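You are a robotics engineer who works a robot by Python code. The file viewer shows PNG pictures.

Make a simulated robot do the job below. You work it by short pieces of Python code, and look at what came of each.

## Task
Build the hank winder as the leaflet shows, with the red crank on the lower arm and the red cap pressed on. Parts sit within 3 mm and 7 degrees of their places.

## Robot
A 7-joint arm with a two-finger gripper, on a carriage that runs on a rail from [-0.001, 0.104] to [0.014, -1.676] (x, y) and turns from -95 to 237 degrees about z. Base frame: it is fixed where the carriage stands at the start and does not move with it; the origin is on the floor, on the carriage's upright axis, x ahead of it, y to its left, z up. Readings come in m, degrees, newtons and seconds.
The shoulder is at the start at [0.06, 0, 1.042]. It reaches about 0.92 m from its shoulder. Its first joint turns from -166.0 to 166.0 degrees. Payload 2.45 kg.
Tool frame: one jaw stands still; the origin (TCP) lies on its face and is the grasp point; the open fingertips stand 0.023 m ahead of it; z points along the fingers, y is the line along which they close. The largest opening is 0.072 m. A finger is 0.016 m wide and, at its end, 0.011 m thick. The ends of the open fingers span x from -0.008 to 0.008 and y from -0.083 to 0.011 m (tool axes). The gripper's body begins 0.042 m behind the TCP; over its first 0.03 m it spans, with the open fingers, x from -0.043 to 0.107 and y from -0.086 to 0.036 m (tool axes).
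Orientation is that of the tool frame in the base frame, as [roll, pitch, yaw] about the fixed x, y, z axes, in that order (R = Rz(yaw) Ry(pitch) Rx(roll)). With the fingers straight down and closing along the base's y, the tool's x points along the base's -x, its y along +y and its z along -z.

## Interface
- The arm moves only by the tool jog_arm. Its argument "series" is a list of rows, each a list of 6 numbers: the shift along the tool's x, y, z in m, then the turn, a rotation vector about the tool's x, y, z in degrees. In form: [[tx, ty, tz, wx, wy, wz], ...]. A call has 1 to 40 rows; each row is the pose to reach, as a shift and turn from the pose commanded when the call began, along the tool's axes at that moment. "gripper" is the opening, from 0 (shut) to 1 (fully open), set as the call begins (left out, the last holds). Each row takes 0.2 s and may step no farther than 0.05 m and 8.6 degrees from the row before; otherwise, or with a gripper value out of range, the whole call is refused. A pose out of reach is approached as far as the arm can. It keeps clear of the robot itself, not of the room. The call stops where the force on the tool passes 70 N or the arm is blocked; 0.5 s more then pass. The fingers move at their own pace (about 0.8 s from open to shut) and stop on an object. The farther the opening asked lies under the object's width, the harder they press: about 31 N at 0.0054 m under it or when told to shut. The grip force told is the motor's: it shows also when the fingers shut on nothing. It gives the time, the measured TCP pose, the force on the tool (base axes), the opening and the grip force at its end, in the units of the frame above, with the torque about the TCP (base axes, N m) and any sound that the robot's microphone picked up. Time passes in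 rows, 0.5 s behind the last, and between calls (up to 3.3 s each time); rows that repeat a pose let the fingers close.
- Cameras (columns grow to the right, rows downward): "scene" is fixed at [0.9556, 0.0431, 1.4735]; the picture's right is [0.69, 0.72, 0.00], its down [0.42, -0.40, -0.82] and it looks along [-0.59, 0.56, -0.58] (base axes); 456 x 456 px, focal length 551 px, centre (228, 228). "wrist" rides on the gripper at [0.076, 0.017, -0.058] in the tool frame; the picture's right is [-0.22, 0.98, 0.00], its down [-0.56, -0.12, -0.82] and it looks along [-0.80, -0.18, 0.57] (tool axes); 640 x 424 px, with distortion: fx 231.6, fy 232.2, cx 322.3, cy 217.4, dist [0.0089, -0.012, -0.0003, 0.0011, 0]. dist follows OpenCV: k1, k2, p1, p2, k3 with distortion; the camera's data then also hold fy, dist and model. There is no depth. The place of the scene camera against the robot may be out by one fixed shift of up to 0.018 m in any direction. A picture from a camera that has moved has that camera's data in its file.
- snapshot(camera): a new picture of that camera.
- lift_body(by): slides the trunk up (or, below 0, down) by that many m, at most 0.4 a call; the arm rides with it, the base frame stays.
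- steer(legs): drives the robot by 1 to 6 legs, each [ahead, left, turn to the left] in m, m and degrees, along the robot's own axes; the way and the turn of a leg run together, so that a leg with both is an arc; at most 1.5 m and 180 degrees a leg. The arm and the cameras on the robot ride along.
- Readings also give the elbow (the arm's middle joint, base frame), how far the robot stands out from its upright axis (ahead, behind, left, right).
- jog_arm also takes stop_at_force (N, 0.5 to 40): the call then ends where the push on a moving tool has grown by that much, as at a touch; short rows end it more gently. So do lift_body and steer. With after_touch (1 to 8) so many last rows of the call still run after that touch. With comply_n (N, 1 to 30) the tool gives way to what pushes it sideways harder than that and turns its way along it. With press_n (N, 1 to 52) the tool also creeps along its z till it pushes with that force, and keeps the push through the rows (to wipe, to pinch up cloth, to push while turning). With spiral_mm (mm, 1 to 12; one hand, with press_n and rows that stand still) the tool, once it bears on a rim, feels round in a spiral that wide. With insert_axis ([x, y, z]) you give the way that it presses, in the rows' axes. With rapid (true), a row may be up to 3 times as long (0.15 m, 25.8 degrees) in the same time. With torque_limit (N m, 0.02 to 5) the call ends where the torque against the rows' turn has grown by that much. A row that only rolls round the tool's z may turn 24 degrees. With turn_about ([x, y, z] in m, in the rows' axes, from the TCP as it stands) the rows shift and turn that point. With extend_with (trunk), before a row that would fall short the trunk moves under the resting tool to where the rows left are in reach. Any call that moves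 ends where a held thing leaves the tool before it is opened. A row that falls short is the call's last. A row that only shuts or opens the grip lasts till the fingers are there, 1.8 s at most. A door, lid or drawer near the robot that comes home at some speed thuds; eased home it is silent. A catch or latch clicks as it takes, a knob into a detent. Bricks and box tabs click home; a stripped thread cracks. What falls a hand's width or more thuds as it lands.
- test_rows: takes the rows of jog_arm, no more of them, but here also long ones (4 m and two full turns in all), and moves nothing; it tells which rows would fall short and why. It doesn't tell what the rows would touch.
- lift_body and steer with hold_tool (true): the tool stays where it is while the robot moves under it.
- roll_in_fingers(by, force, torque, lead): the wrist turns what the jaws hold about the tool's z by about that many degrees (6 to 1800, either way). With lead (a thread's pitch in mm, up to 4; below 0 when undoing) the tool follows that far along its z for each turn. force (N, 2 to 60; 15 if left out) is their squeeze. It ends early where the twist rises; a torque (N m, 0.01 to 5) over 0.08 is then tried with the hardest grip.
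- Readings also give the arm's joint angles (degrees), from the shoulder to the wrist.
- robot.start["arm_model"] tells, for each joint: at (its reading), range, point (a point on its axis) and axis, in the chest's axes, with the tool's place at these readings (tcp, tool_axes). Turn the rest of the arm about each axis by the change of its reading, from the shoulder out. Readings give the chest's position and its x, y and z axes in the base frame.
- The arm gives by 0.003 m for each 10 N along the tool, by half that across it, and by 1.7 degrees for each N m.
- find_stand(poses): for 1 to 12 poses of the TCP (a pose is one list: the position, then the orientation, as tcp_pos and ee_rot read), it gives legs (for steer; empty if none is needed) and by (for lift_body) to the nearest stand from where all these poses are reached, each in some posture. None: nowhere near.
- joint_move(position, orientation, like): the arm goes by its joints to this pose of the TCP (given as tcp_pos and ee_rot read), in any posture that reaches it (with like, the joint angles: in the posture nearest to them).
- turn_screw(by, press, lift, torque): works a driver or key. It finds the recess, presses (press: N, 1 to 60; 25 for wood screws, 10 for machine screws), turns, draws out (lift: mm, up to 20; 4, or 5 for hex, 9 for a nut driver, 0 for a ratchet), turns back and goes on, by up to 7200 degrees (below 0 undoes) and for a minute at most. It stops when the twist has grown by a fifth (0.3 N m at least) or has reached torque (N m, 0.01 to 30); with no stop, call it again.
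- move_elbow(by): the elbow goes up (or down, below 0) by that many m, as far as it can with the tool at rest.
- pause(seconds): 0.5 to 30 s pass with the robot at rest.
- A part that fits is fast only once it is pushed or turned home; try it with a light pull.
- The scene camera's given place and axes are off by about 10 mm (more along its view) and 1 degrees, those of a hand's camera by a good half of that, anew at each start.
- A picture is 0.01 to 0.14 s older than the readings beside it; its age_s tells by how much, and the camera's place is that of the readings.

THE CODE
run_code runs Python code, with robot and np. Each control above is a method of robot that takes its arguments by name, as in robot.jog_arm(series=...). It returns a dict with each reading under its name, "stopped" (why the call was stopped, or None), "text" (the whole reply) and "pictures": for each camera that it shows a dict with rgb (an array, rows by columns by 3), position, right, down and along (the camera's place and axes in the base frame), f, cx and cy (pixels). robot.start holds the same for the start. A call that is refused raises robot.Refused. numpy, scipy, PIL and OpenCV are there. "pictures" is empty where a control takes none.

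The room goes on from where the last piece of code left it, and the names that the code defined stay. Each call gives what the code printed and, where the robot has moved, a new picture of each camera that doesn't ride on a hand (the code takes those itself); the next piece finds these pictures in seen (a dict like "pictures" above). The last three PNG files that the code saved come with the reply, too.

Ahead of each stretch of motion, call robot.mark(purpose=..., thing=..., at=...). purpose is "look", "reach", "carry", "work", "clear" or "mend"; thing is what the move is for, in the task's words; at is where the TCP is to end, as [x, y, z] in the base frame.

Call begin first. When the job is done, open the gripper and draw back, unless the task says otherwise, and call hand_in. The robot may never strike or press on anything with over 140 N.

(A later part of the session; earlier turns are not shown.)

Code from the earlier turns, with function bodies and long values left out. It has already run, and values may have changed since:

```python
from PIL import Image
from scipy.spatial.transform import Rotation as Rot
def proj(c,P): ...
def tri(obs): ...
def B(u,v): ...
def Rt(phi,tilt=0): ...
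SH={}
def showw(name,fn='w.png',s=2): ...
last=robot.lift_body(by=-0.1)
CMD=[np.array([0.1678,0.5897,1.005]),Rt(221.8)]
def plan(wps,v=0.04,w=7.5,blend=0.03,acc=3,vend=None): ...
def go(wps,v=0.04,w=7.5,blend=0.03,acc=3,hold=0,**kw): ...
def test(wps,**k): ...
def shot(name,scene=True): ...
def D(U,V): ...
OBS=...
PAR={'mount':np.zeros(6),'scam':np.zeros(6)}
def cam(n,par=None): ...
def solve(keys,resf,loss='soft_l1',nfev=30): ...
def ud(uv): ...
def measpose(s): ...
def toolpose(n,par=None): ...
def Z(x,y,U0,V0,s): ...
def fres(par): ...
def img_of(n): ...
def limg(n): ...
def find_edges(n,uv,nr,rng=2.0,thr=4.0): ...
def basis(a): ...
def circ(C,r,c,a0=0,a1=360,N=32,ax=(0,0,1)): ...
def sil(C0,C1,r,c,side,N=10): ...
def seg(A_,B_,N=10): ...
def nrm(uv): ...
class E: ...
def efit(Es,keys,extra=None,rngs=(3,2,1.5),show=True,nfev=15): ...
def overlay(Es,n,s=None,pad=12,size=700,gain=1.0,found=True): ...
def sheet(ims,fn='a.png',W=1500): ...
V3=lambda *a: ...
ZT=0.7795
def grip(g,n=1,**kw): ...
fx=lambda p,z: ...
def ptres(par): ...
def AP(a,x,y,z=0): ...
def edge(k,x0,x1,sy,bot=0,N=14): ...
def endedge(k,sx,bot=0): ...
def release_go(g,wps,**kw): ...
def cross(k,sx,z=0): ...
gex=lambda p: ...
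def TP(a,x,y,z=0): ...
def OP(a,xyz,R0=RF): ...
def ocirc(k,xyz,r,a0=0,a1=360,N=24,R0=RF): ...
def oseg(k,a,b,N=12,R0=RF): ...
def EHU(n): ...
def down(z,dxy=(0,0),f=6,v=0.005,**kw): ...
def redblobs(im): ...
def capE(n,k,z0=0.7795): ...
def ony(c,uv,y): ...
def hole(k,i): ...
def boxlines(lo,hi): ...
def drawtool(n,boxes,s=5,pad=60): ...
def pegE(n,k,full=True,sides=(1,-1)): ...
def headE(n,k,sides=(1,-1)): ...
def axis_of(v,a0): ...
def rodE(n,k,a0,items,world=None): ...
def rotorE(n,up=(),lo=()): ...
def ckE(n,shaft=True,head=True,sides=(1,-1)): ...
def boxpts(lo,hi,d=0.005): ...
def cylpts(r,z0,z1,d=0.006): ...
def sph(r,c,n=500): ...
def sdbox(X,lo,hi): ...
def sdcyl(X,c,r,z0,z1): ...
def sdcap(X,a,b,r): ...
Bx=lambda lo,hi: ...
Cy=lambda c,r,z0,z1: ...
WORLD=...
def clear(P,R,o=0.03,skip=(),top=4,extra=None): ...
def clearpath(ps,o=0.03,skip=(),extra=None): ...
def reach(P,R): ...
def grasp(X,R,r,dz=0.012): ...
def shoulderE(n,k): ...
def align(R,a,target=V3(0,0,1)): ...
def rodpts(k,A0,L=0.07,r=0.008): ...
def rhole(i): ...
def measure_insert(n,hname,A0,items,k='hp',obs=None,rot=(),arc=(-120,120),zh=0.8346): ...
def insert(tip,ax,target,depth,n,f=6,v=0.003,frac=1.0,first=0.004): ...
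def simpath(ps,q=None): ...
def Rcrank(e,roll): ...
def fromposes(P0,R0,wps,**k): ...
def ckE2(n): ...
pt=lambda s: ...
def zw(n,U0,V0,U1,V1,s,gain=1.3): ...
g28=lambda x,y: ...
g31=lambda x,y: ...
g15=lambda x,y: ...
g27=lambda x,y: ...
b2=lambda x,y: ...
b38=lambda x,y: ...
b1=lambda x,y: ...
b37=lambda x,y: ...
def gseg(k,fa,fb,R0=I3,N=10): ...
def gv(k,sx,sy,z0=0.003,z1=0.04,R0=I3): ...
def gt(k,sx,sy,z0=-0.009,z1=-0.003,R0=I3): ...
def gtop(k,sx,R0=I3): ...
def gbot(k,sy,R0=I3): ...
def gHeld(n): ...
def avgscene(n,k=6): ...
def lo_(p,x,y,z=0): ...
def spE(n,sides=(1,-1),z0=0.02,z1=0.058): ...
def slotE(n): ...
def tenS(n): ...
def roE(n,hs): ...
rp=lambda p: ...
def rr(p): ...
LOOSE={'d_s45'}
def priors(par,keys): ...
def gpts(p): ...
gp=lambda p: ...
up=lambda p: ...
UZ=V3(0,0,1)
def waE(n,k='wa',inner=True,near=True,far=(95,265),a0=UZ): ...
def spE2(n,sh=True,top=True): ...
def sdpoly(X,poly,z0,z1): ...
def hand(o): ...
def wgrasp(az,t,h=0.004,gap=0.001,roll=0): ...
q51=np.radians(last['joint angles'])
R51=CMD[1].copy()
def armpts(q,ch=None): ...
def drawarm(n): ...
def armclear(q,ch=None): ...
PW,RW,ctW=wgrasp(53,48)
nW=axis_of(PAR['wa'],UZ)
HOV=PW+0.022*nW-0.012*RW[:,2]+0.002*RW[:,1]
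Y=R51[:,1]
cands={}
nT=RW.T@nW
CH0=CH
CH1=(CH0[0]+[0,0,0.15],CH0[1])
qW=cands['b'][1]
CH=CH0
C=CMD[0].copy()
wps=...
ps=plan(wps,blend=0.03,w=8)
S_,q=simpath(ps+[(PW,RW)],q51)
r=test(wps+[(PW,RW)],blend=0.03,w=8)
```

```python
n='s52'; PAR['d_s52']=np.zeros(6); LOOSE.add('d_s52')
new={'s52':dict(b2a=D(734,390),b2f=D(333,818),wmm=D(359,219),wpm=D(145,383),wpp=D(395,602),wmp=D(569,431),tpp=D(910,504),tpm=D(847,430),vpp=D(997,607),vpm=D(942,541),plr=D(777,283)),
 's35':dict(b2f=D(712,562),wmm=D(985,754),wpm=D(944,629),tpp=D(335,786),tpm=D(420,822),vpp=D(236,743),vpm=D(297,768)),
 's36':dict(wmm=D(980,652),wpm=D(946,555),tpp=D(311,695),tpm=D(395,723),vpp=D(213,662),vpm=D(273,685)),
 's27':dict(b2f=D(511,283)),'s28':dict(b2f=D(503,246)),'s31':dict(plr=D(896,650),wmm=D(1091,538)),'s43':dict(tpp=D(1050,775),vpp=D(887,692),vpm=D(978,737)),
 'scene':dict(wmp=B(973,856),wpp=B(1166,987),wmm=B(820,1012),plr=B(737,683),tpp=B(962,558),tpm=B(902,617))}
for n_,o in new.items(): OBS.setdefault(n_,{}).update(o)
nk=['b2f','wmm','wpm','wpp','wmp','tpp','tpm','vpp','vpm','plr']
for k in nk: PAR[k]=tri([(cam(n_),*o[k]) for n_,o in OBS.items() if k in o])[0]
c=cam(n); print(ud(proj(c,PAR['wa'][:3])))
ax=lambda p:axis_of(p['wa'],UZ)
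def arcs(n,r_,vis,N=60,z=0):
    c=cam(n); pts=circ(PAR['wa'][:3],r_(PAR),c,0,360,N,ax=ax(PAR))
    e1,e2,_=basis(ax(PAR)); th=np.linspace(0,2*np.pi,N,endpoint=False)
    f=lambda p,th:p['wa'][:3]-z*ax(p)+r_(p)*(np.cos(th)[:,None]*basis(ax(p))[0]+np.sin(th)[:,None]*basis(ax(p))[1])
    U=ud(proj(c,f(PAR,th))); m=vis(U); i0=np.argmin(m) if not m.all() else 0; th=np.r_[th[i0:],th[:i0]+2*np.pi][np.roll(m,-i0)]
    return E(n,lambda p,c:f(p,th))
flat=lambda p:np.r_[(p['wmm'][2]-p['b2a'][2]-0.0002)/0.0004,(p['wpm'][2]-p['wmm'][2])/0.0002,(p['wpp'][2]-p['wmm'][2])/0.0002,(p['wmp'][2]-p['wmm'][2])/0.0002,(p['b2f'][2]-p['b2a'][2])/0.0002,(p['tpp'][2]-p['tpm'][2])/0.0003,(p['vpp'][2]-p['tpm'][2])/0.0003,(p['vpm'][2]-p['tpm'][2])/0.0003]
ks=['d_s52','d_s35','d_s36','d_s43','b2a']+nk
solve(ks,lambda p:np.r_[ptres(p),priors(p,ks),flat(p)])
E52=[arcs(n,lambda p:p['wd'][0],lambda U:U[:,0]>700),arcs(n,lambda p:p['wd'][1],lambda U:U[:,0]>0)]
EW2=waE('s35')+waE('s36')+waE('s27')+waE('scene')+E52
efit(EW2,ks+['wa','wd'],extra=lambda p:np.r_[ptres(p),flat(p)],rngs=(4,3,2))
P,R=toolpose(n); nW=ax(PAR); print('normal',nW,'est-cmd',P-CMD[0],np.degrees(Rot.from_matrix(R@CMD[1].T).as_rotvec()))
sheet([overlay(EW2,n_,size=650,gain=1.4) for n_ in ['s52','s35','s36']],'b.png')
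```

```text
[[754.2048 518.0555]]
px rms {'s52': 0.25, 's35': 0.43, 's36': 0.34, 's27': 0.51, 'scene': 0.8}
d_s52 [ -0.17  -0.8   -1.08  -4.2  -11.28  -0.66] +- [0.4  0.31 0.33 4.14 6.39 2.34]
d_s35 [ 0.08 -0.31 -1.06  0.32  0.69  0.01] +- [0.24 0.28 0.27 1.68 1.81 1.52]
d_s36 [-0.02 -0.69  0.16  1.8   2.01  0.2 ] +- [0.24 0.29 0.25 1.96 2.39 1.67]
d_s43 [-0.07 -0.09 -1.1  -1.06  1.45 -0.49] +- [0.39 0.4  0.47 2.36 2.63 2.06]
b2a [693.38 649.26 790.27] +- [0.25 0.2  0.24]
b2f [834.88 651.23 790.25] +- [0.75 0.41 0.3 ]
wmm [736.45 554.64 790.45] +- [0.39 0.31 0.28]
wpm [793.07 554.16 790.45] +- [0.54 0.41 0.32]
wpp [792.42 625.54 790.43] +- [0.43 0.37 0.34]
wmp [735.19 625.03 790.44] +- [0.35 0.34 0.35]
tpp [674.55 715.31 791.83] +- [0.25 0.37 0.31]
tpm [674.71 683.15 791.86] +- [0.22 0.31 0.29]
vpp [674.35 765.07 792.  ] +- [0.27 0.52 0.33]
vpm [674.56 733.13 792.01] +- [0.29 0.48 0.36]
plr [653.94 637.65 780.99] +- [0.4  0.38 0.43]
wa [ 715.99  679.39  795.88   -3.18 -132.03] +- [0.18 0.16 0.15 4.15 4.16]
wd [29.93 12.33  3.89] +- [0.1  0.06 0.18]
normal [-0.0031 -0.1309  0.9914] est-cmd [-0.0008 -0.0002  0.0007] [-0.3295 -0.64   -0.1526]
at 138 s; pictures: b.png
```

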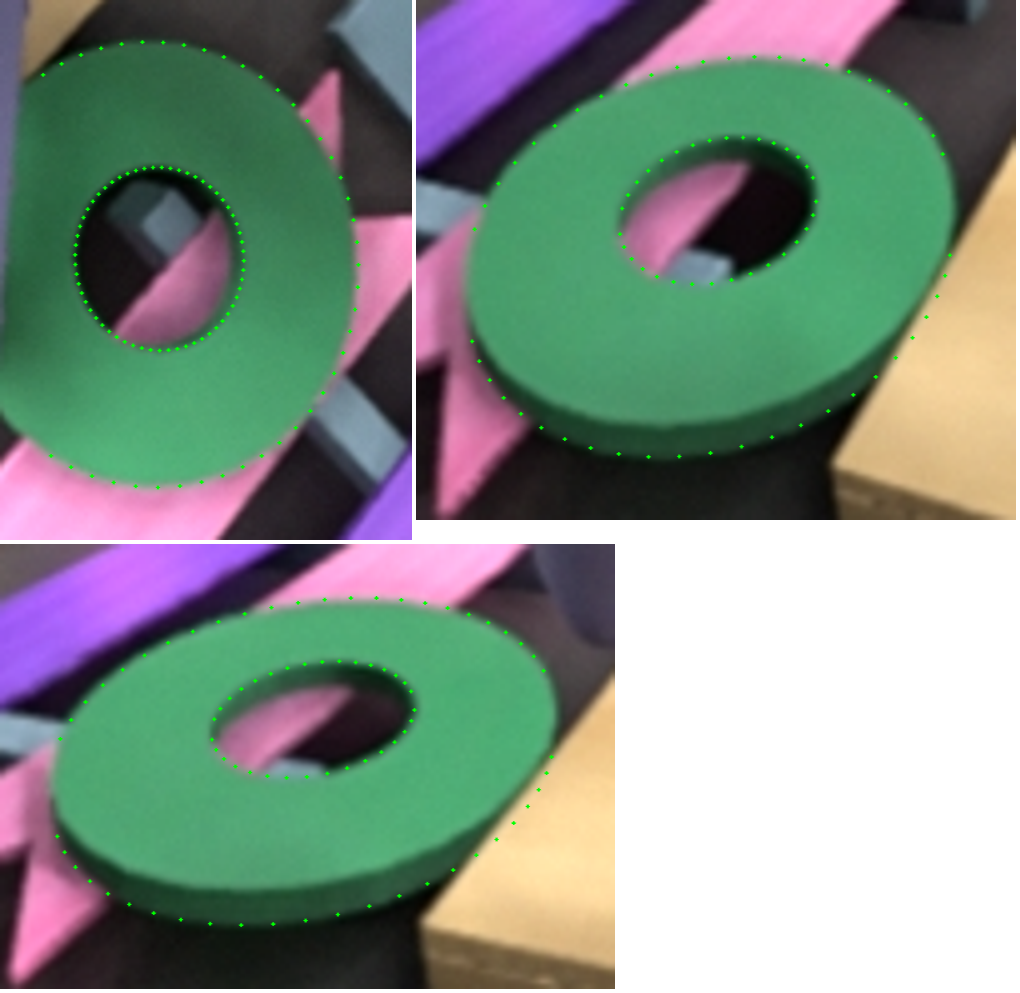

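```python
P,R=toolpose(n); print('loose',R.T@(PAR['wa'][:3]-P),R.T@nW)
sv={k:PAR[k].copy() for k in ks+['wa','wd']}
LOOSE.discard('d_s52')
efit(EW2,ks+['wa','wd'],extra=lambda p:np.r_[ptres(p),flat(p),p['d_s52'][3:]/0.002],rngs=(2,),show=False)
P,R=toolpose(n); nW=ax(PAR); print('tight',R.T@(PAR['wa'][:3]-P),R.T@nW,PAR['d_s52']*1000,PAR['wa'],PAR['wd'],PAR['tpp'],PAR['b2a'])
WORLD['pink']=lambda X:sdpoly(X,[(0.6746,0.7153),(0.6891,0.6992),(0.6747,0.683),(0.83,0.6838),(0.83,0.7163)],0.78,0.7919)
WORLD['board2']=Bx([0.6934,0.425,ZT],[0.835,0.6501,0.7903])
off=P-CMD[0]; Q=R@CMD[1].T
for h in (0.003,0.0035,0.004):
    PW,RW,ctW=wgrasp(53,48,h=h,gap=0.0006); print(h,reach(PW,RW),clear(PW,RW,0.06),clear(PW,RW,0.072,top=3))
print(off,np.degrees(Rot.from_matrix(Q).as_rotvec()))
```

```text
loose [-0.0201 -0.0327  0.0474] [ 0.7446  0.0073 -0.6675]
tight [-0.0202 -0.0328  0.0474] [ 0.7425 -0.0001 -0.6698] [ 0.3108 -0.9699 -1.2918 -1.6462 -1.6204 -0.0345] [ 0.716   0.6794  0.7959 -0.0013 -0.1327] [0.0299 0.0123 0.0039] [0.6745 0.7153 0.7919] [0.6933 0.6492 0.7903]
0.003 0.722 [(1.3, 'mov', 'pink'), (1.7, 'fix', 'board2'), (6.4, 'motor', 'board2'), (8.2, 'fix', 'table')] [(1.7, 'fix', 'board2'), (2.4, 'mov', 'pink'), (6.4, 'motor', 'board2')]
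0.0035 0.722 [(0.8, 'mov', 'pink'), (1.4, 'fix', 'board2'), (5.9, 'motor', 'board2'), (7.7, 'fix', 'table')] [(1.4, 'fix', 'board2'), (1.9, 'mov', 'pink'), (5.9, 'motor', 'board2')]
0.004 0.722 [(0.4, 'mov', 'pink'), (1.0, 'fix', 'board2'), (5.5, 'motor', 'board2'), (7.2, 'fix', 'table')] [(1.0, 'fix', 'board2'), (1.4, 'mov', 'pink'), (5.5, 'motor', 'board2')]
[-0.0003 -0.0004  0.0005] [-0.1837 -0.0864 -0.1166]
at 138 s; pictures: none, as the robot has not moved
```

```python
PW,RW,ctW=wgrasp(53,48,h=0.0035,gap=0.0006); T_=PW-off
go([(T_+0.007*nW+0.0016*RW[:,1],RW),(T_,RW)],v=0.004,blend=0.002,acc=1,stop_at_force=3.5)
shot('s53'); showw('s53','a.png')
n='s53'; PAR['d_s53']=np.zeros(6); LOOSE.discard('d_s53')
```

```text
{'t': 139.9, 'stopped': None, 'tcp_pos': [0.7337, 0.6507, 0.809], 'ee_rot': [-172.2, -53.8, 47.2], 'force': [0.1, -0.1, 0.0], 'ft_torque': [0.01, -0.01, -0.03], 'opening': 0.0721, 'grip_force': 0.2, 'joint angles': [2.3, 79.6, -29.4, 32.6, 72.3, 40.0, 107.6]}
   ["joints allow a turn about the tool's z of: [60.0, -320.0]"]
  meas-cmd mm [-0.3  0.2  1.5] deg [0.04 0.15 0.04] chest [-0.0002, 0.1007, 0.9422]
at 140 s; pictures: scene, a.png
```

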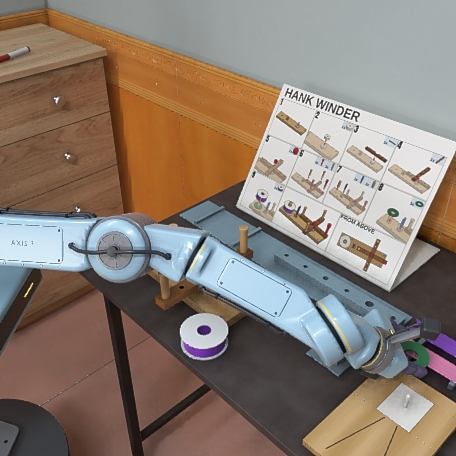

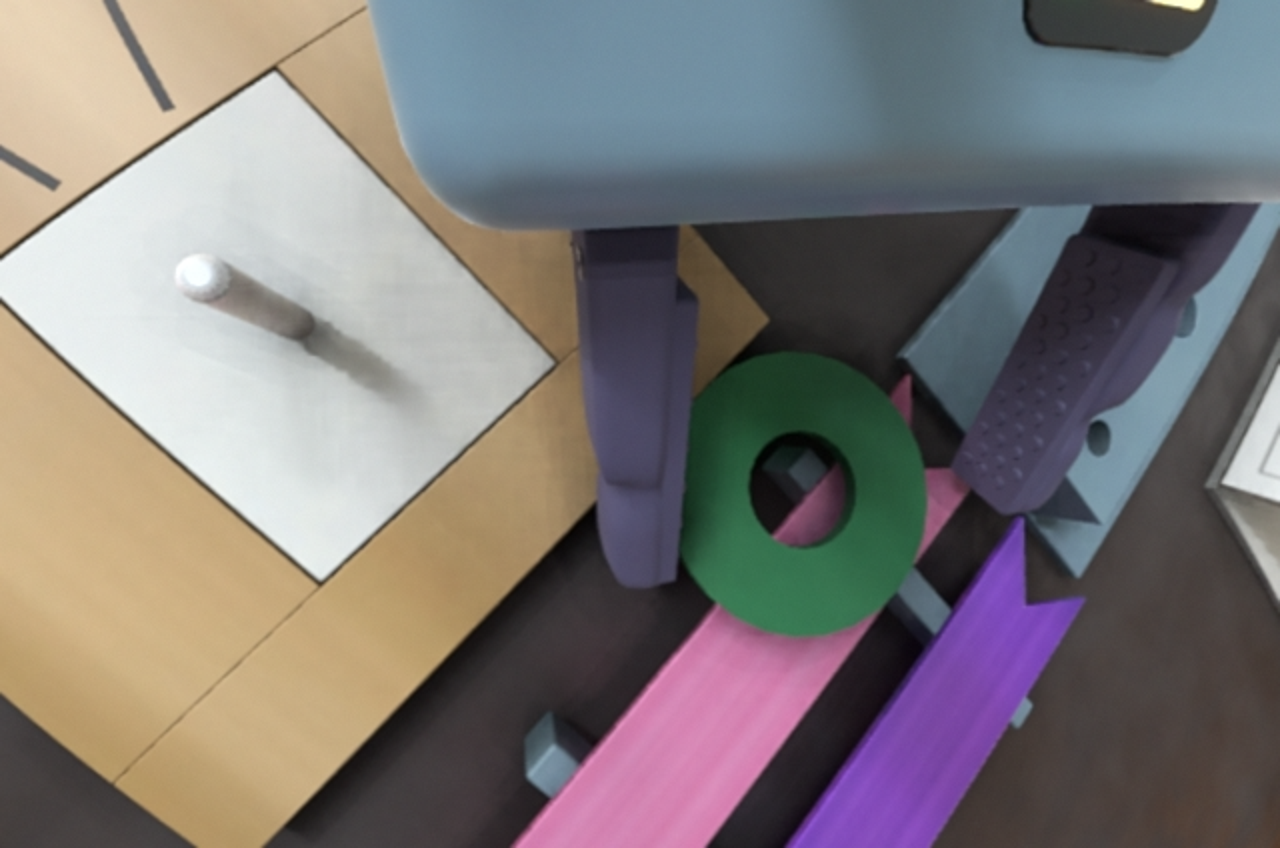

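```python
print(CMD[0], ctW, last['tcp_pos'], last['ee_rot'])
import inspect
print(PAR['wa'], PAR['wd'] if 'wd' in PAR else None)
showw('s53','s53.png')
```

```text
[0.734  0.6505 0.8075] [-0.0056 -0.0306  0.0204] [0.7337, 0.6507, 0.809] [-172.2, -53.8, 47.2]
[ 0.716   0.6794  0.7959 -0.0013 -0.1327] [0.0299 0.0123 0.0039]
at 140 s; pictures: s53.png
```

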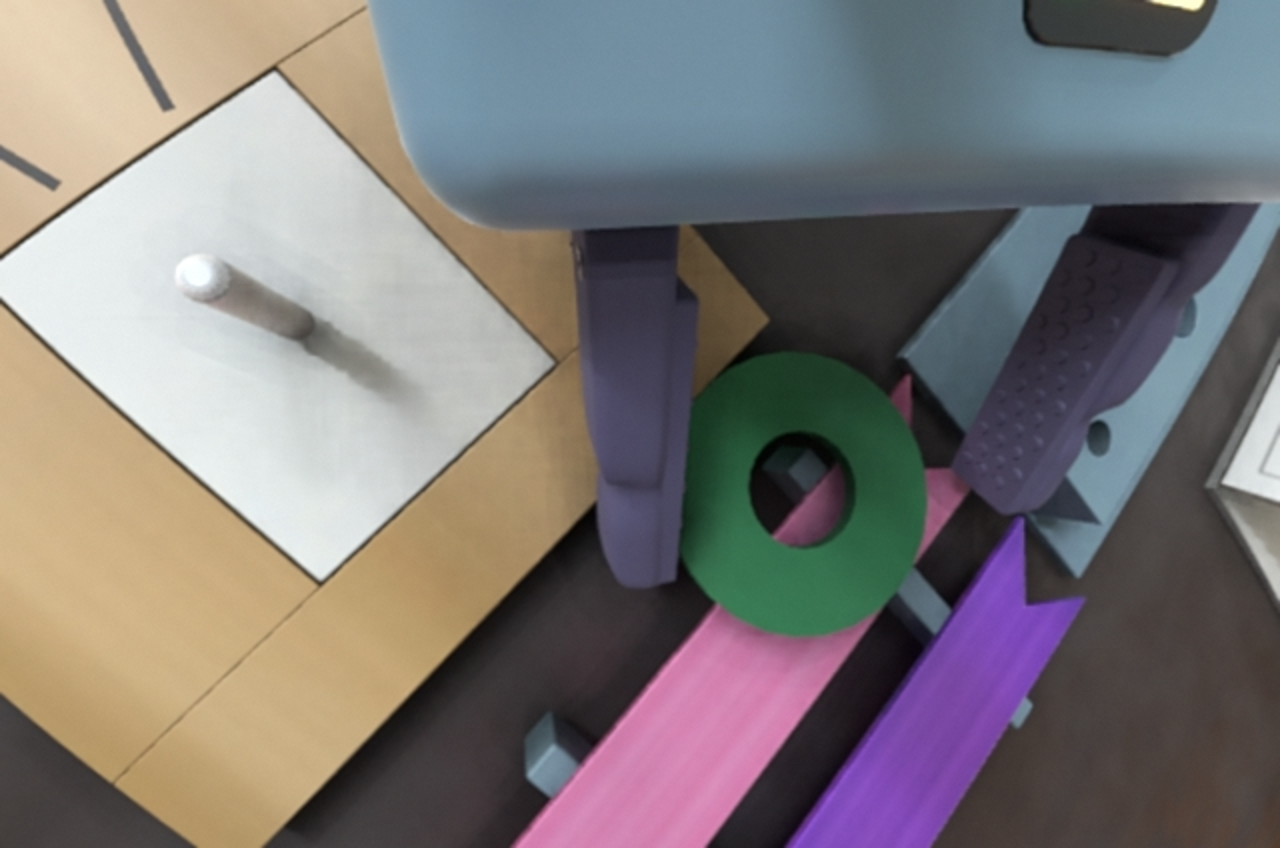

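```python
nT0=RW.T@nW; print(nT0)
PAR['waT']=np.r_[ctW+0.002*nT0,0,0]
n='tool:s53'
ax=lambda p:axis_of(p['waT'],nT0)
def waTE(n,k='waT'):
    ax=lambda p:axis_of(p[k],nT0)
    def cc(p,c,r,a0,a1,N,dz=0):
        # angles about the washer axis, 0 = tool +x side, 90 = toward the fixed finger
        a=ax(p); e2=V3(0,1,0)-a*a[1]; e2/=np.linalg.norm(e2); e1=np.cross(e2,a); e1*=np.sign(e1[0])
        th=np.radians(np.linspace(a0,a1,N))
        return p[k][:3]-dz*a+r*(np.cos(th)[:,None]*e1+np.sin(th)[:,None]*e2)
    return [E(n,lambda p,c:cc(p,c,p['wd'][0],135,400,50)),E(n,lambda p,c:cc(p,c,p['wd'][1],0,360,30))]
Es=waTE(n)
try:
    efit(Es,['waT'],rngs=(5,3,2,1.5))
except Exception as e:
    import traceback; traceback.print_exc()
print(ax(PAR), PAR['waT'][:3]-0.002*ax(PAR))
Image.fromarray(overlay(Es,n,gain=1.3)).save('o.png')
```

```text
[ 0.7431  0.     -0.6691]
px rms {'tool:s53': 0.31}
waT [ -4.88 -31.04  18.58   1.87   1.38] +- [0.19 0.16 0.21 8.81 8.45]
[ 0.7419  0.0014 -0.6705] [-0.0064 -0.031   0.0199]
at 140 s; pictures: o.png
```

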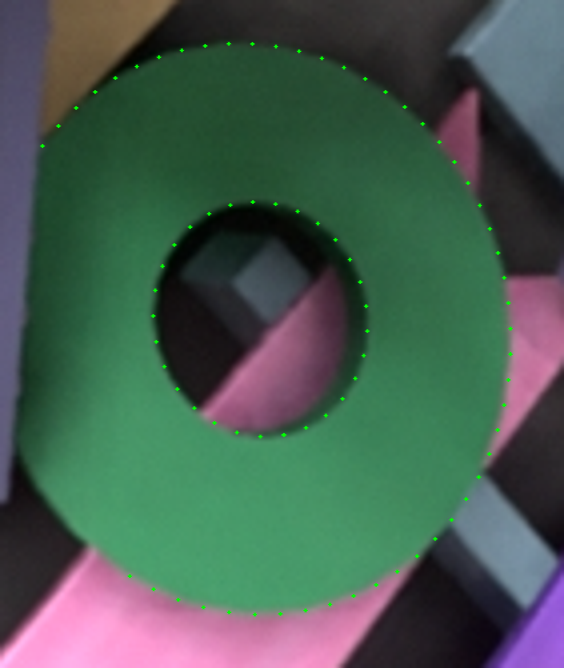

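```python
grip(0.76,2)
print(last['text'])
shot('s54'); PAR['d_s54']=np.zeros(6)
Es=waTE('tool:s54'); efit(Es,['waT'],rngs=(6,4,3,2,1.5))
print(ax(PAR), PAR['waT'][:3]-0.002*ax(PAR))
showw('s54','s54.png')
```

```text
{'t': 140.8, 'stopped': None, 'tcp_pos': [0.733, 0.6513, 0.8094], 'ee_rot': [-172.2, -53.9, 47.1], 'force': [-1.3, -0.3, 0.3], 'ft_torque': [0.02, -0.02, -0.01], 'opening': 0.0573, 'grip_force': 14.4, 'joint angles': [2.3, 79.6, -29.4, 32.5, 72.3, 40.0, 107.7]}
   ['mean force: [-0.34, 0.39, 0.14]', "joints allow a turn about the tool's z of: [60.0, -320.0]"]
  meas-cmd mm [-1.   0.8  1.9] deg [ 0.11  0.08 -0.06] chest [-0.0003, 0.1007, 0.9422]
t: 140.8
tcp_pos: [0.733, 0.6513, 0.8094]
ee_rot: [-172.2, -53.9, 47.1]
force: [-1.3, -0.3, 0.3]
mean force: [-0.34, 0.39, 0.14]
ft_torque: [0.02, -0.02, -0.01]
opening: 0.0573
grip_force: 14.4
joint angles: [2.3, 79.6, -29.4, 32.5, 72.3, 40.0, 107.7]
elbow: [0.3705, 0.3813, 0.9812]
joints allow a turn about the tool's z of: [60.0, -320.0]
trunk travel left (down, up): [-0.426, 0.164]
robot x, y, heading: [0.0036, 0.1024, 42.1]
stands out: [0.939, 1.403, 0.289, 1.573]
chest position: [-0.0003, 0.1007, 0.9422]
chest axes: [[0.7455, 0.6665, 0.0], [-0.6665, 0.7455, -0.0001], [0.0, 0.0, 1.0]]
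px rms {'tool:s54': 0.31}
waT [ -4.3  -28.14  17.94 177.13  66.75] +- [ 0.18  0.15  0.23  9.88 10.1 ]
[ 0.6137  0.0656 -0.7868] [-0.0055 -0.0283  0.0195]
at 141 s; pictures: scene, s54.png
```

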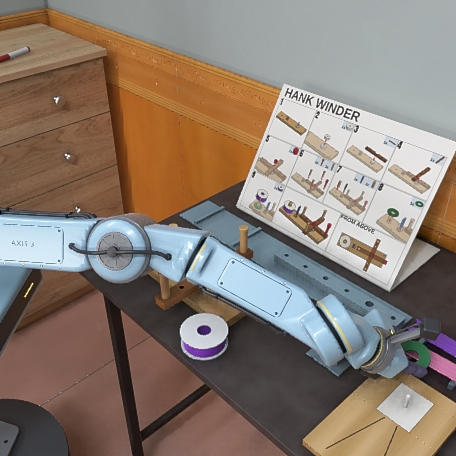

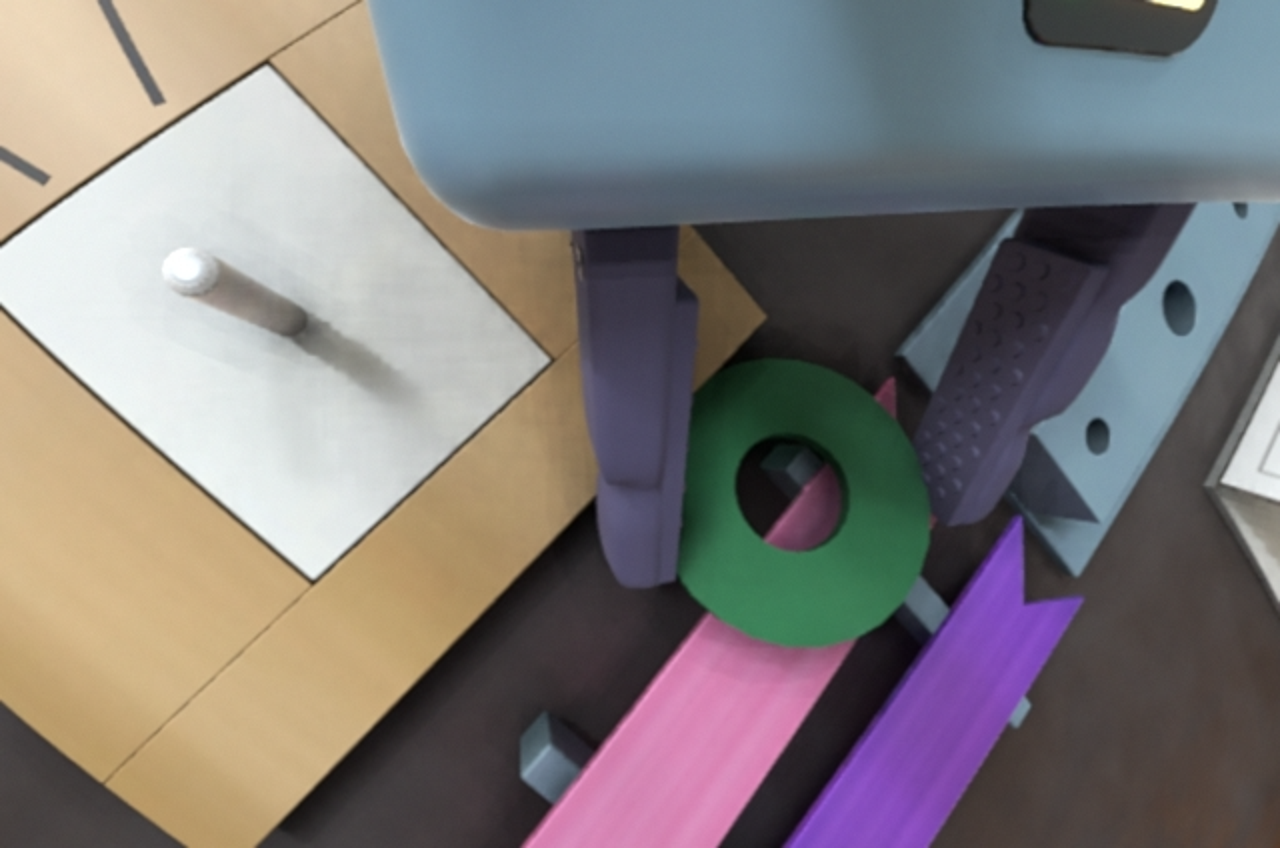

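```python
def zz(n,U0,V0,U1,V1,s=4,gain=1.4):
    im=SH[n]['w']['rgb'][::-1,::-1]
    a=im[V0//2:V1//2,U0//2:U1//2]
    return np.array(Image.fromarray(np.clip(a*gain,0,255).astype(np.uint8)).resize((a.shape[1]*s,a.shape[0]*s),Image.BICUBIC))
Image.fromarray(np.hstack([zz('s53',640,330,1060,700),zz('s54',640,330,1060,700)])).save('z.png')
Image.fromarray(overlay(Es,'tool:s54',gain=1.3)).save('o.png')
```

```text
at 141 s; pictures: z.png, o.png
```

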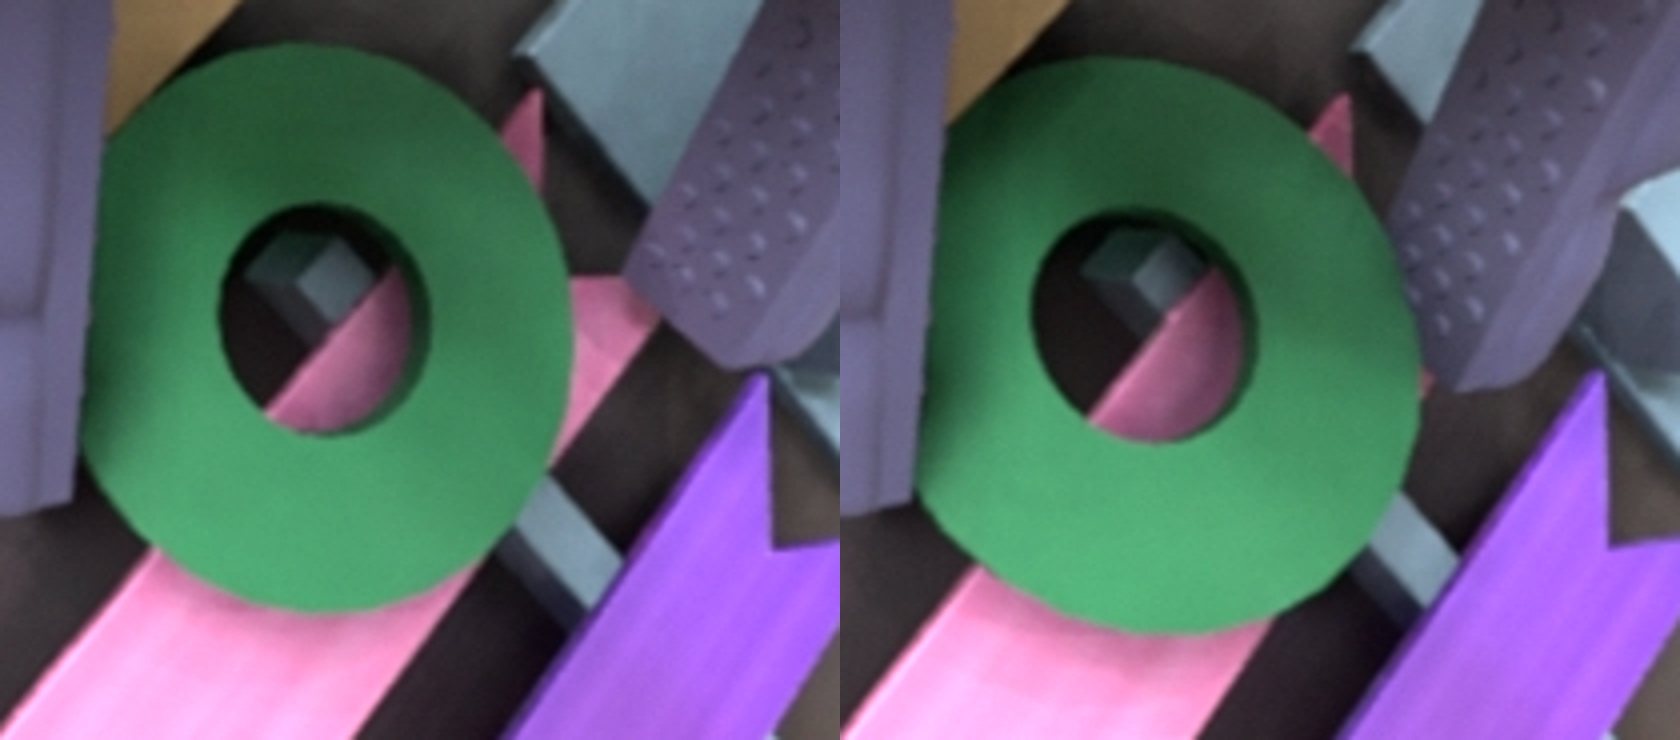

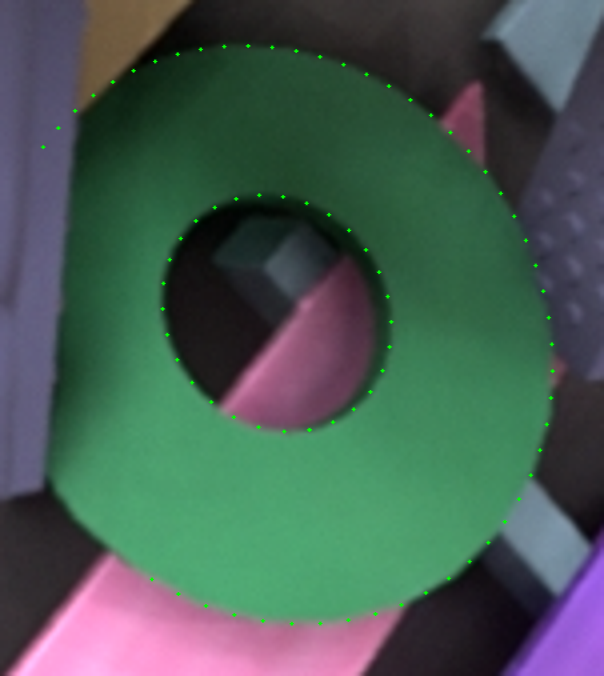

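```python
robot.mark(purpose='carry',thing='green washer',at=[0.19,0.54,0.817])
go([(CMD[0]+[0,0,0.03],None)],v=0.012,acc=2)
shot('s55'); PAR['d_s55']=np.zeros(6)
Es=waTE('tool:s55'); efit(Es,['waT'],rngs=(6,4,3,2,1.5))
print(ax(PAR), PAR['waT'][:3]-0.002*ax(PAR))
showw('s55','s55.png')
```

```text
{'t': 142.1, 'stopped': None, 'tcp_pos': [0.7344, 0.6498, 0.8386], 'ee_rot': [-172.1, -53.8, 47.1], 'force': [-0.7, 0.1, -0.1], 'ft_torque': [0.01, 0.02, 0.01], 'opening': 0.0573, 'grip_force': 14.5, 'joint angles': [1.9, 77.1, -30.6, 33.2, 70.1, 41.9, 109.7]}
   ["joints allow a turn about the tool's z of: [60.0, -320.0]"]
  meas-cmd mm [ 0.4 -0.7  1.1] deg [0.08 0.19 0.02] chest [-0.0003, 0.1006, 0.9422]
px rms {'tool:s55': 0.34}
waT [ -4.49 -28.06  17.98 214.5   68.94] +- [ 0.17  0.15  0.23 10.49 10.44]
[ 0.585   0.0673 -0.8083] [-0.0057 -0.0282  0.0196]
at 142 s; pictures: scene, s55.png
```

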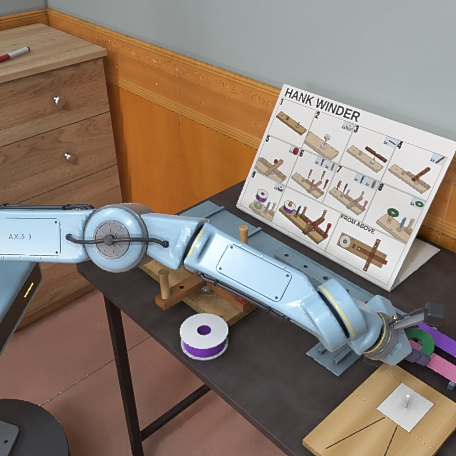

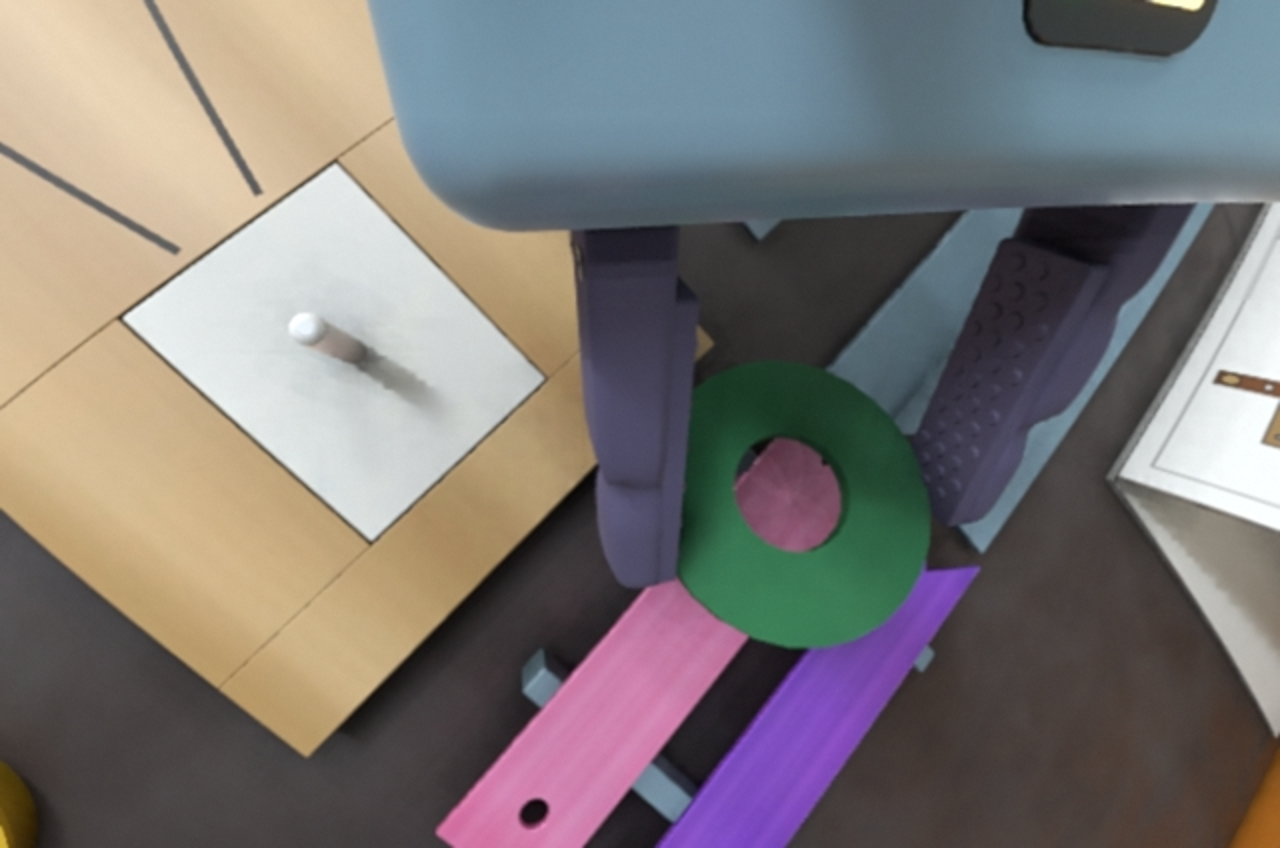

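```python
nT=ax(PAR).copy(); cT=PAR['waT'][:3]-0.002*nT
e1,e2,_=basis(nT); th=np.linspace(0,2*np.pi,36,endpoint=False)
WAS=np.vstack([cT+0.03*(np.cos(th)[:,None]*e1+np.sin(th)[:,None]*e2)+s*0.002*nT for s in(-1,1)])
sh=PAR['sh'][:2]
np.set_printoptions(linewidth=200,suppress=True)
for name,ch,dz in (('CH0',CH0,0),('CH1',CH1,0.15)):
  CH=ch
  for phi in (0,20,40,53,70,88,105,120):
    R=align(Rt(phi,-36),nT); H=V3(sh[0],sh[1],0.797+0.0045)-R@cT
    P0=CMD[0]+[0,0,dz]
    wps=([(V3(0.70,0.64,0.97),None)] if dz==0 else [])+[(V3(H[0]+0.05,H[1],0.98),R),(H+[0,0,0.09],R),(H,R)]
    ps=fromposes(P0,CMD[1],wps)
    q0=np.radians(last['joint angles'])
    if dz: pass
    o,q=simpath(ps,q0)
    print(name,phi,o[-1],'maxJ4',o[:,3].max(),'err',o[:,7].max(),reach(H,R),clear(H,R,0.072,skip=(),top=3),armclear(q,ch))
CH=CH0
```

```text
CH0 0 [109.    118.     38.     73.    164.    -47.    172.      0.427] maxJ4 82.0 err 0.432 0.389 [(-2.7, 'mov', 'board'), (2.3, 'fix', 'board'), (11.6, 'body', 'spindle')] [(147, 'pegN'), (162, 'upper')]
CH0 20 [ -45.     118.    -129.      88.     164.      53.     172.       0.197] maxJ4 88.0 err 0.204 0.351 [(-2.8, 'mov', 'board'), (2.3, 'fix', 'board'), (11.6, 'body', 'spindle')] [(208, 'pegN'), (214, 'table')]
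CH0 40 [ -49.     118.    -125.      80.     164.      50.     172.       0.137] maxJ4 80.0 err 0.137 0.322 [(-3.3, 'mov', 'board'), (2.3, 'fix', 'board'), (11.6, 'body', 'spindle')] [(179, 'guide'), (179, 'pegL')]
CH0 53 [ -50.     118.    -122.      75.     164.      47.     172.       0.103] maxJ4 75.0 err 0.122 0.31 [(-3.2, 'mov', 'board'), (2.3, 'fix', 'board'), (11.6, 'body', 'spindle')] [(159, 'guide'), (160, 'pegL')]
CH0 70 [ -52.     118.    -118.      69.     164.      44.     171.       0.078] maxJ4 70.0 err 0.078 0.307 [(-2.7, 'mov', 'board'), (2.3, 'fix', 'board'), (11.6, 'body', 'spindle')] [(138, 'guide'), (140, 'pegL')]
CH0 88 [ 73.    118.     46.     69.    164.    -71.    172.      0.059] maxJ4 69.0 err 0.074 0.317 [(-2.1, 'mov', 'board'), (2.3, 'fix', 'board'), (10.0, 'fix', 'block')] [(81, 'pegL'), (88, 'guide')]
CH0 105 [ 68. 116.  44.  71. 158. -68. 172.   0.] maxJ4 71.0 err 0.074 0.339 [(-2.6, 'mov', 'board'), (2.3, 'fix', 'board'), (7.9, 'fix', 'block')] [(82, 'guide'), (83, 'pegL')]
CH0 120 [ -33.  117. -100.   66.  164.   69.  102.    0.] maxJ4 66.0 err 0.074 0.365 [(-2.9, 'mov', 'board'), (2.3, 'body', 'guide'), (2.3, 'fix', 'board')] [(63, 'pegL'), (71, 'guide')]
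CH1 0 [ -30.     118.    -117.      95.     164.      58.     172.       0.308] maxJ4 95.0 err 0.422 0.406 [(-2.7, 'mov', 'board'), (2.3, 'fix', 'board'), (11.6, 'body', 'spindle')] [(289, 'pegN'), (309, 'pegL')]
CH1 20 [ 70.    118.      8.     56.    164.    -34.    172.      0.343] maxJ4 65.0 err 0.343 0.371 [(-2.8, 'mov', 'board'), (2.3, 'fix', 'board'), (11.6, 'body', 'spindle')] [(61, 'pegN'), (113, 'upper')]
CH1 40 [ 65.    118.     14.     56.    164.    -44.    172.      0.265] maxJ4 65.0 err 0.265 0.343 [(-3.3, 'mov', 'board'), (2.3, 'fix', 'board'), (11.6, 'body', 'spindle')] [(69, 'pegN'), (117, 'pegL')]
CH1 53 [ 62.    118.     16.     56.    164.    -49.    172.      0.216] maxJ4 65.0 err 0.216 0.332 [(-3.2, 'mov', 'board'), (2.3, 'fix', 'board'), (11.6, 'body', 'spindle')] [(82, 'pegN'), (103, 'pegL')]
CH1 70 [ 58.    118.     19.     57.    164.    -55.    172.      0.155] maxJ4 66.0 err 0.155 0.329 [(-2.7, 'mov', 'board'), (2.3, 'fix', 'board'), (11.6, 'body', 'spindle')] [(95, 'pegL'), (108, 'pegN')]
CH1 88 [ 55.    118.     21.     59.    159.    -58.    172.      0.106] maxJ4 67.0 err 0.106 0.339 [(-2.1, 'mov', 'board'), (2.3, 'fix', 'board'), (10.0, 'fix', 'block')] [(98, 'pegL'), (115, 'guide')]
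CH1 105 [ 54.   118.    18.    61.   143.   -52.   172.     0.07] maxJ4 68.0 err 0.07 0.36 [(-2.6, 'mov', 'board'), (2.3, 'fix', 'board'), (7.9, 'fix', 'block')] [(92, 'pegL'), (107, 'guide')]
CH1 120 [ 51.    118.     14.     60.    126.    -44.    172.      0.046] maxJ4 65.0 err 0.067 0.384 [(-2.9, 'mov', 'board'), (2.3, 'body', 'guide'), (2.3, 'fix', 'board')] [(79, 'pegL'), (95, 'guide')]
at 142 s; pictures: none, as the robot has not moved
```

```python
print(simpath([(CMD[0],CMD[1])])[0], last['joint angles'])
```

```text
[[ 56.    118.     -8.      2.    164.    -19.    172.      0.078]] [1.9, 77.1, -30.6, 33.2, 70.1, 41.9, 109.7]
at 142 s; pictures: none, as the robot has not moved
```

```python
q0=np.radians(robot.start['arm_model']['at'])
print(simpath([(CMD[0],CMD[1])])[0], last['joint angles'])
def scanW():
  global CH
  for name,ch,dz in (('CH0',CH0,0),('CH1',CH1,0.15)):
    CH=ch
    for phi in (0,20,40,53,70,88,105):
      R=align(Rt(phi,-36),nT); H=V3(sh[0],sh[1],0.797+0.0045)-R@cT
      P0=CMD[0]+[0,0,dz]
      wps=([(V3(0.70,0.64,0.97),None)] if dz==0 else [])+[(V3(H[0]+0.05,H[1],0.98),R),(H+[0,0,0.09],R),(H,R)]
      ps=fromposes(P0,CMD[1],wps)
      o,q=simpath(ps)
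      print(name,phi,o[-1],'maxJ4',o[:,3].max(),'err',o[:,7].max(),reach(H,R),armclear(q,ch))
  CH=CH0
scanW()
```

```text
[[  2.  77. -31.  33.  70.  42. 110.   0.]] [1.9, 77.1, -30.6, 33.2, 70.1, 41.9, 109.7]
CH0 0 [-101.   95.  -99.  129.   54.   79.  172.    0.] maxJ4 129.0 err 0.0 0.389 [(99, 'spindle'), (130, 'board')]
CH0 20 [-98.  58. -72. 136.  75.  22. 163.   0.] maxJ4 136.0 err 0.0 0.351 [(99, 'spindle'), (126, 'board')]
CH0 40 [-53.  29. -13. 142.  64. -29. 172.   0.] maxJ4 142.0 err 0.0 0.322 [(99, 'spindle'), (125, 'board')]
CH0 53 [-37.  28.   1. 144.  49. -34. 172.   0.] maxJ4 144.0 err 0.0 0.31 [(99, 'spindle'), (124, 'guide')]
CH0 70 [ -7.  30.  29. 144.  42. -38. 155.   0.] maxJ4 144.0 err 0.0 0.307 [(99, 'spindle'), (111, 'guide')]
CH0 88 [-46.  30. -26. 142. 131.  39.  11.   0.] maxJ4 142.0 err 0.0 0.317 [(97, 'guide'), (99, 'spindle')]
CH0 105 [-31.  30. -13. 138. 113.  37.   8.   0.] maxJ4 138.0 err 0.0 0.339 [(82, 'guide'), (83, 'pegL')]
CH1 0 [-79.  64. -37. 126. 164.  -7. 117.   0.] maxJ4 129.0 err 0.0 0.406 [(99, 'spindle'), (130, 'board')]
CH1 20 [-82.  67. -43. 133. 164.  15.  91.   0.] maxJ4 136.0 err 0.0 0.371 [(99, 'spindle'), (126, 'board')]
CH1 40 [-77.  67. -41. 138. 164.  38.  60.   0.] maxJ4 141.0 err 0.0 0.343 [(99, 'spindle'), (125, 'board')]
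CH1 53 [-67.  63. -33. 140. 164.  50.  34.   0.] maxJ4 143.0 err 0.0 0.332 [(99, 'spindle'), (124, 'guide')]
CH1 70 [-55.  60. -26. 140. 153.  61.  11.   0.] maxJ4 144.0 err 0.0 0.329 [(99, 'spindle'), (111, 'guide')]
CH1 88 [-41.  57. -18. 139. 140.  63.  -9.   0.] maxJ4 142.0 err 0.0 0.339 [(97, 'guide'), (99, 'spindle')]
CH1 105 [-30.  55. -11. 135. 128.  57. -19.   0.] maxJ4 138.0 err 0.0 0.36 [(82, 'guide'), (83, 'pegL')]
at 142 s; pictures: none, as the robot has not moved
```

```python
def wplace(phi,zc=0.797+0.0052):
    t=np.degrees(np.arctan2(nT[0],-nT[2]))
    R=Rt(phi,-t); return V3(sh[0],sh[1],zc)-R@cT,R
for phi in (95,102):
    H,R=wplace(phi); print(phi,H,R@nT)
    wps=[(V3(0.715,0.635,0.955),None),(V3(0.46,0.57,0.975),Rt(85,-42)),(V3(0.26,0.54,0.975),R),(H+[0,0,0.12],R),(H+[0,0,0.078],R)]
    ps=plan(wps,blend=0.05)
    o,q=simpath(ps+fromposes(ps[-1][0],R,[(H,R)],v=0.02)); print(len(ps)); print(o[::2]); print(o[-1])
    print(clearpath(ps,0.058,extra=WAS))
    print(clear(H,R,0.066,top=8,extra=WAS))
    qq=np.radians(o[:,:7]); print(sorted([armclear(x)[0] for x in qq])[:2])
```

```text
95 [0.1842 0.5401 0.8214] [0.067  0.0059 0.9977]
20
[[  1.  75. -31.  35.  70.  42. 109.   0.]
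 [ -0.  68. -32.  42.  68.  45. 109.   0.]
 [ -3.  57. -30.  57.  67.  48.  98.   0.]
 [ -6.  46. -26.  75.  65.  50.  83.   0.]
 [ -9.  37. -24.  89.  61.  51.  73.   0.]
 [-12.  30. -23. 101.  56.  51.  68.   0.]
 [-18.  22. -22. 112.  56.  46.  68.   0.]
 [-25.  15. -21. 121.  55.  39.  71.   0.]
 [-31.  11. -17. 130.  64.  30.  71.   0.]
 [-32.  15. -12. 136.  91.  25.  50.   0.]
 [-33.  18. -13. 138. 100.  27.  40.   0.]
 [-34.  23. -15. 139. 110.  31.  26.   0.]
 [-36.  29. -17. 140. 117.  37.  16.   0.]]
[-36.  30. -17. 140. 118.  39.  15.   0.]
[((26.6, 19), ('fix', 'guide')), ((26.9, 19), ('fix', 'spindle')), ((27.7, 0), ('held', 'board2')), ((27.9, 19), ('mov', 'spindle')), ((28.0, 19), ('held', 'spindle')), ((33.3, 0), ('fix', 'board2'))]
[(1.1, 'fix', 'board'), (1.1, 'mov', 'board'), (1.2, 'held', 'board'), (7.4, 'fix', 'block'), (11.9, 'body', 'guide'), (12.1, 'body', 'spindle'), (16.7, 'fix', 'spindle'), (18.3, 'held', 'spindle')]
[(54, 'pegN'), (75, 'pegN')]
102 [0.1846 0.5436 0.8214] [0.0658 0.014  0.9977]
20
[[  1.  75. -31.  35.  70.  42. 109.   0.]
 [ -0.  68. -32.  42.  68.  45. 109.   0.]
 [ -3.  57. -30.  57.  67.  48.  98.   0.]
 [ -6.  46. -26.  75.  65.  50.  83.   0.]
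 [ -9.  37. -24.  89.  61.  51.  73.   0.]
 [-12.  30. -22. 100.  56.  52.  68.   0.]
 [-17.  22. -21. 111.  54.  48.  65.   0.]
 [-23.  16. -20. 120.  52.  44.  66.   0.]
 [-29.  12. -16. 129.  59.  36.  66.   0.]
 [-30.  16. -11. 135.  81.  30.  50.   0.]
 [-29.  19. -11. 136.  89.  30.  41.   0.]
 [-29.  24. -11. 137. 100.  33.  28.   0.]
 [-30.  29. -13. 138. 108.  37.  17.   0.]]
[-31.  30. -13. 138. 109.  38.  15.   0.]
[((26.9, 19), ('fix', 'spindle')), ((27.3, 19), ('fix', 'guide')), ((27.7, 0), ('held', 'board2')), ((27.9, 19), ('mov', 'spindle')), ((28.0, 19), ('held', 'spindle')), ((33.3, 0), ('fix', 'board2'))]
[(1.1, 'fix', 'board'), (1.1, 'mov', 'board'), (1.2, 'held', 'board'), (6.7, 'fix', 'block'), (9.5, 'body', 'guide'), (12.1, 'body', 'spindle'), (16.7, 'fix', 'spindle'), (17.4, 'fix', 'guide')]
[(54, 'pegN'), (75, 'pegN')]
at 142 s; pictures: none, as the robot has not moved
```

```python
HW,RW2=wplace(95)
wps=[(V3(0.715,0.635,0.955),None),(V3(0.46,0.57,0.975),Rt(85,-42)),(V3(0.26,0.54,0.975),RW2),(HW+[0,0,0.12],RW2),(HW+[0,0,0.072],RW2)]
r=test(wps,blend=0.05)
if 'short' not in r['text'].lower() or 'no row' in r['text'].lower() or 'all' in r['text'].lower():
    robot.mark(purpose='carry',thing='green washer',at=[float(x) for x in HW])
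    go(wps,blend=0.05)
    shot('s56'); showw('s56','s56.png')
```

```text
20 every row is in reach
{'t': 146.4, 'stopped': None, 'tcp_pos': [0.184, 0.5408, 0.8944], 'ee_rot': [180.0, -35.8, 95.2], 'force': [0.1, 0.6, -0.5], 'ft_torque': [-0.03, -0.02, 0.0], 'opening': 0.0573, 'grip_force': 14.4, 'joint angles': [-33.7, 17.8, -14.3, 137.5, 98.9, 27.1, 40.4]}
   ["joints allow a turn about the tool's z of: [190.0, -210.0]"]
  meas-cmd mm [-0.2  0.7  1. ] deg [-0.09 -0.01  0.2 ] chest [0.0002, 0.0999, 0.9421]
at 146 s; pictures: scene, s56.png
```

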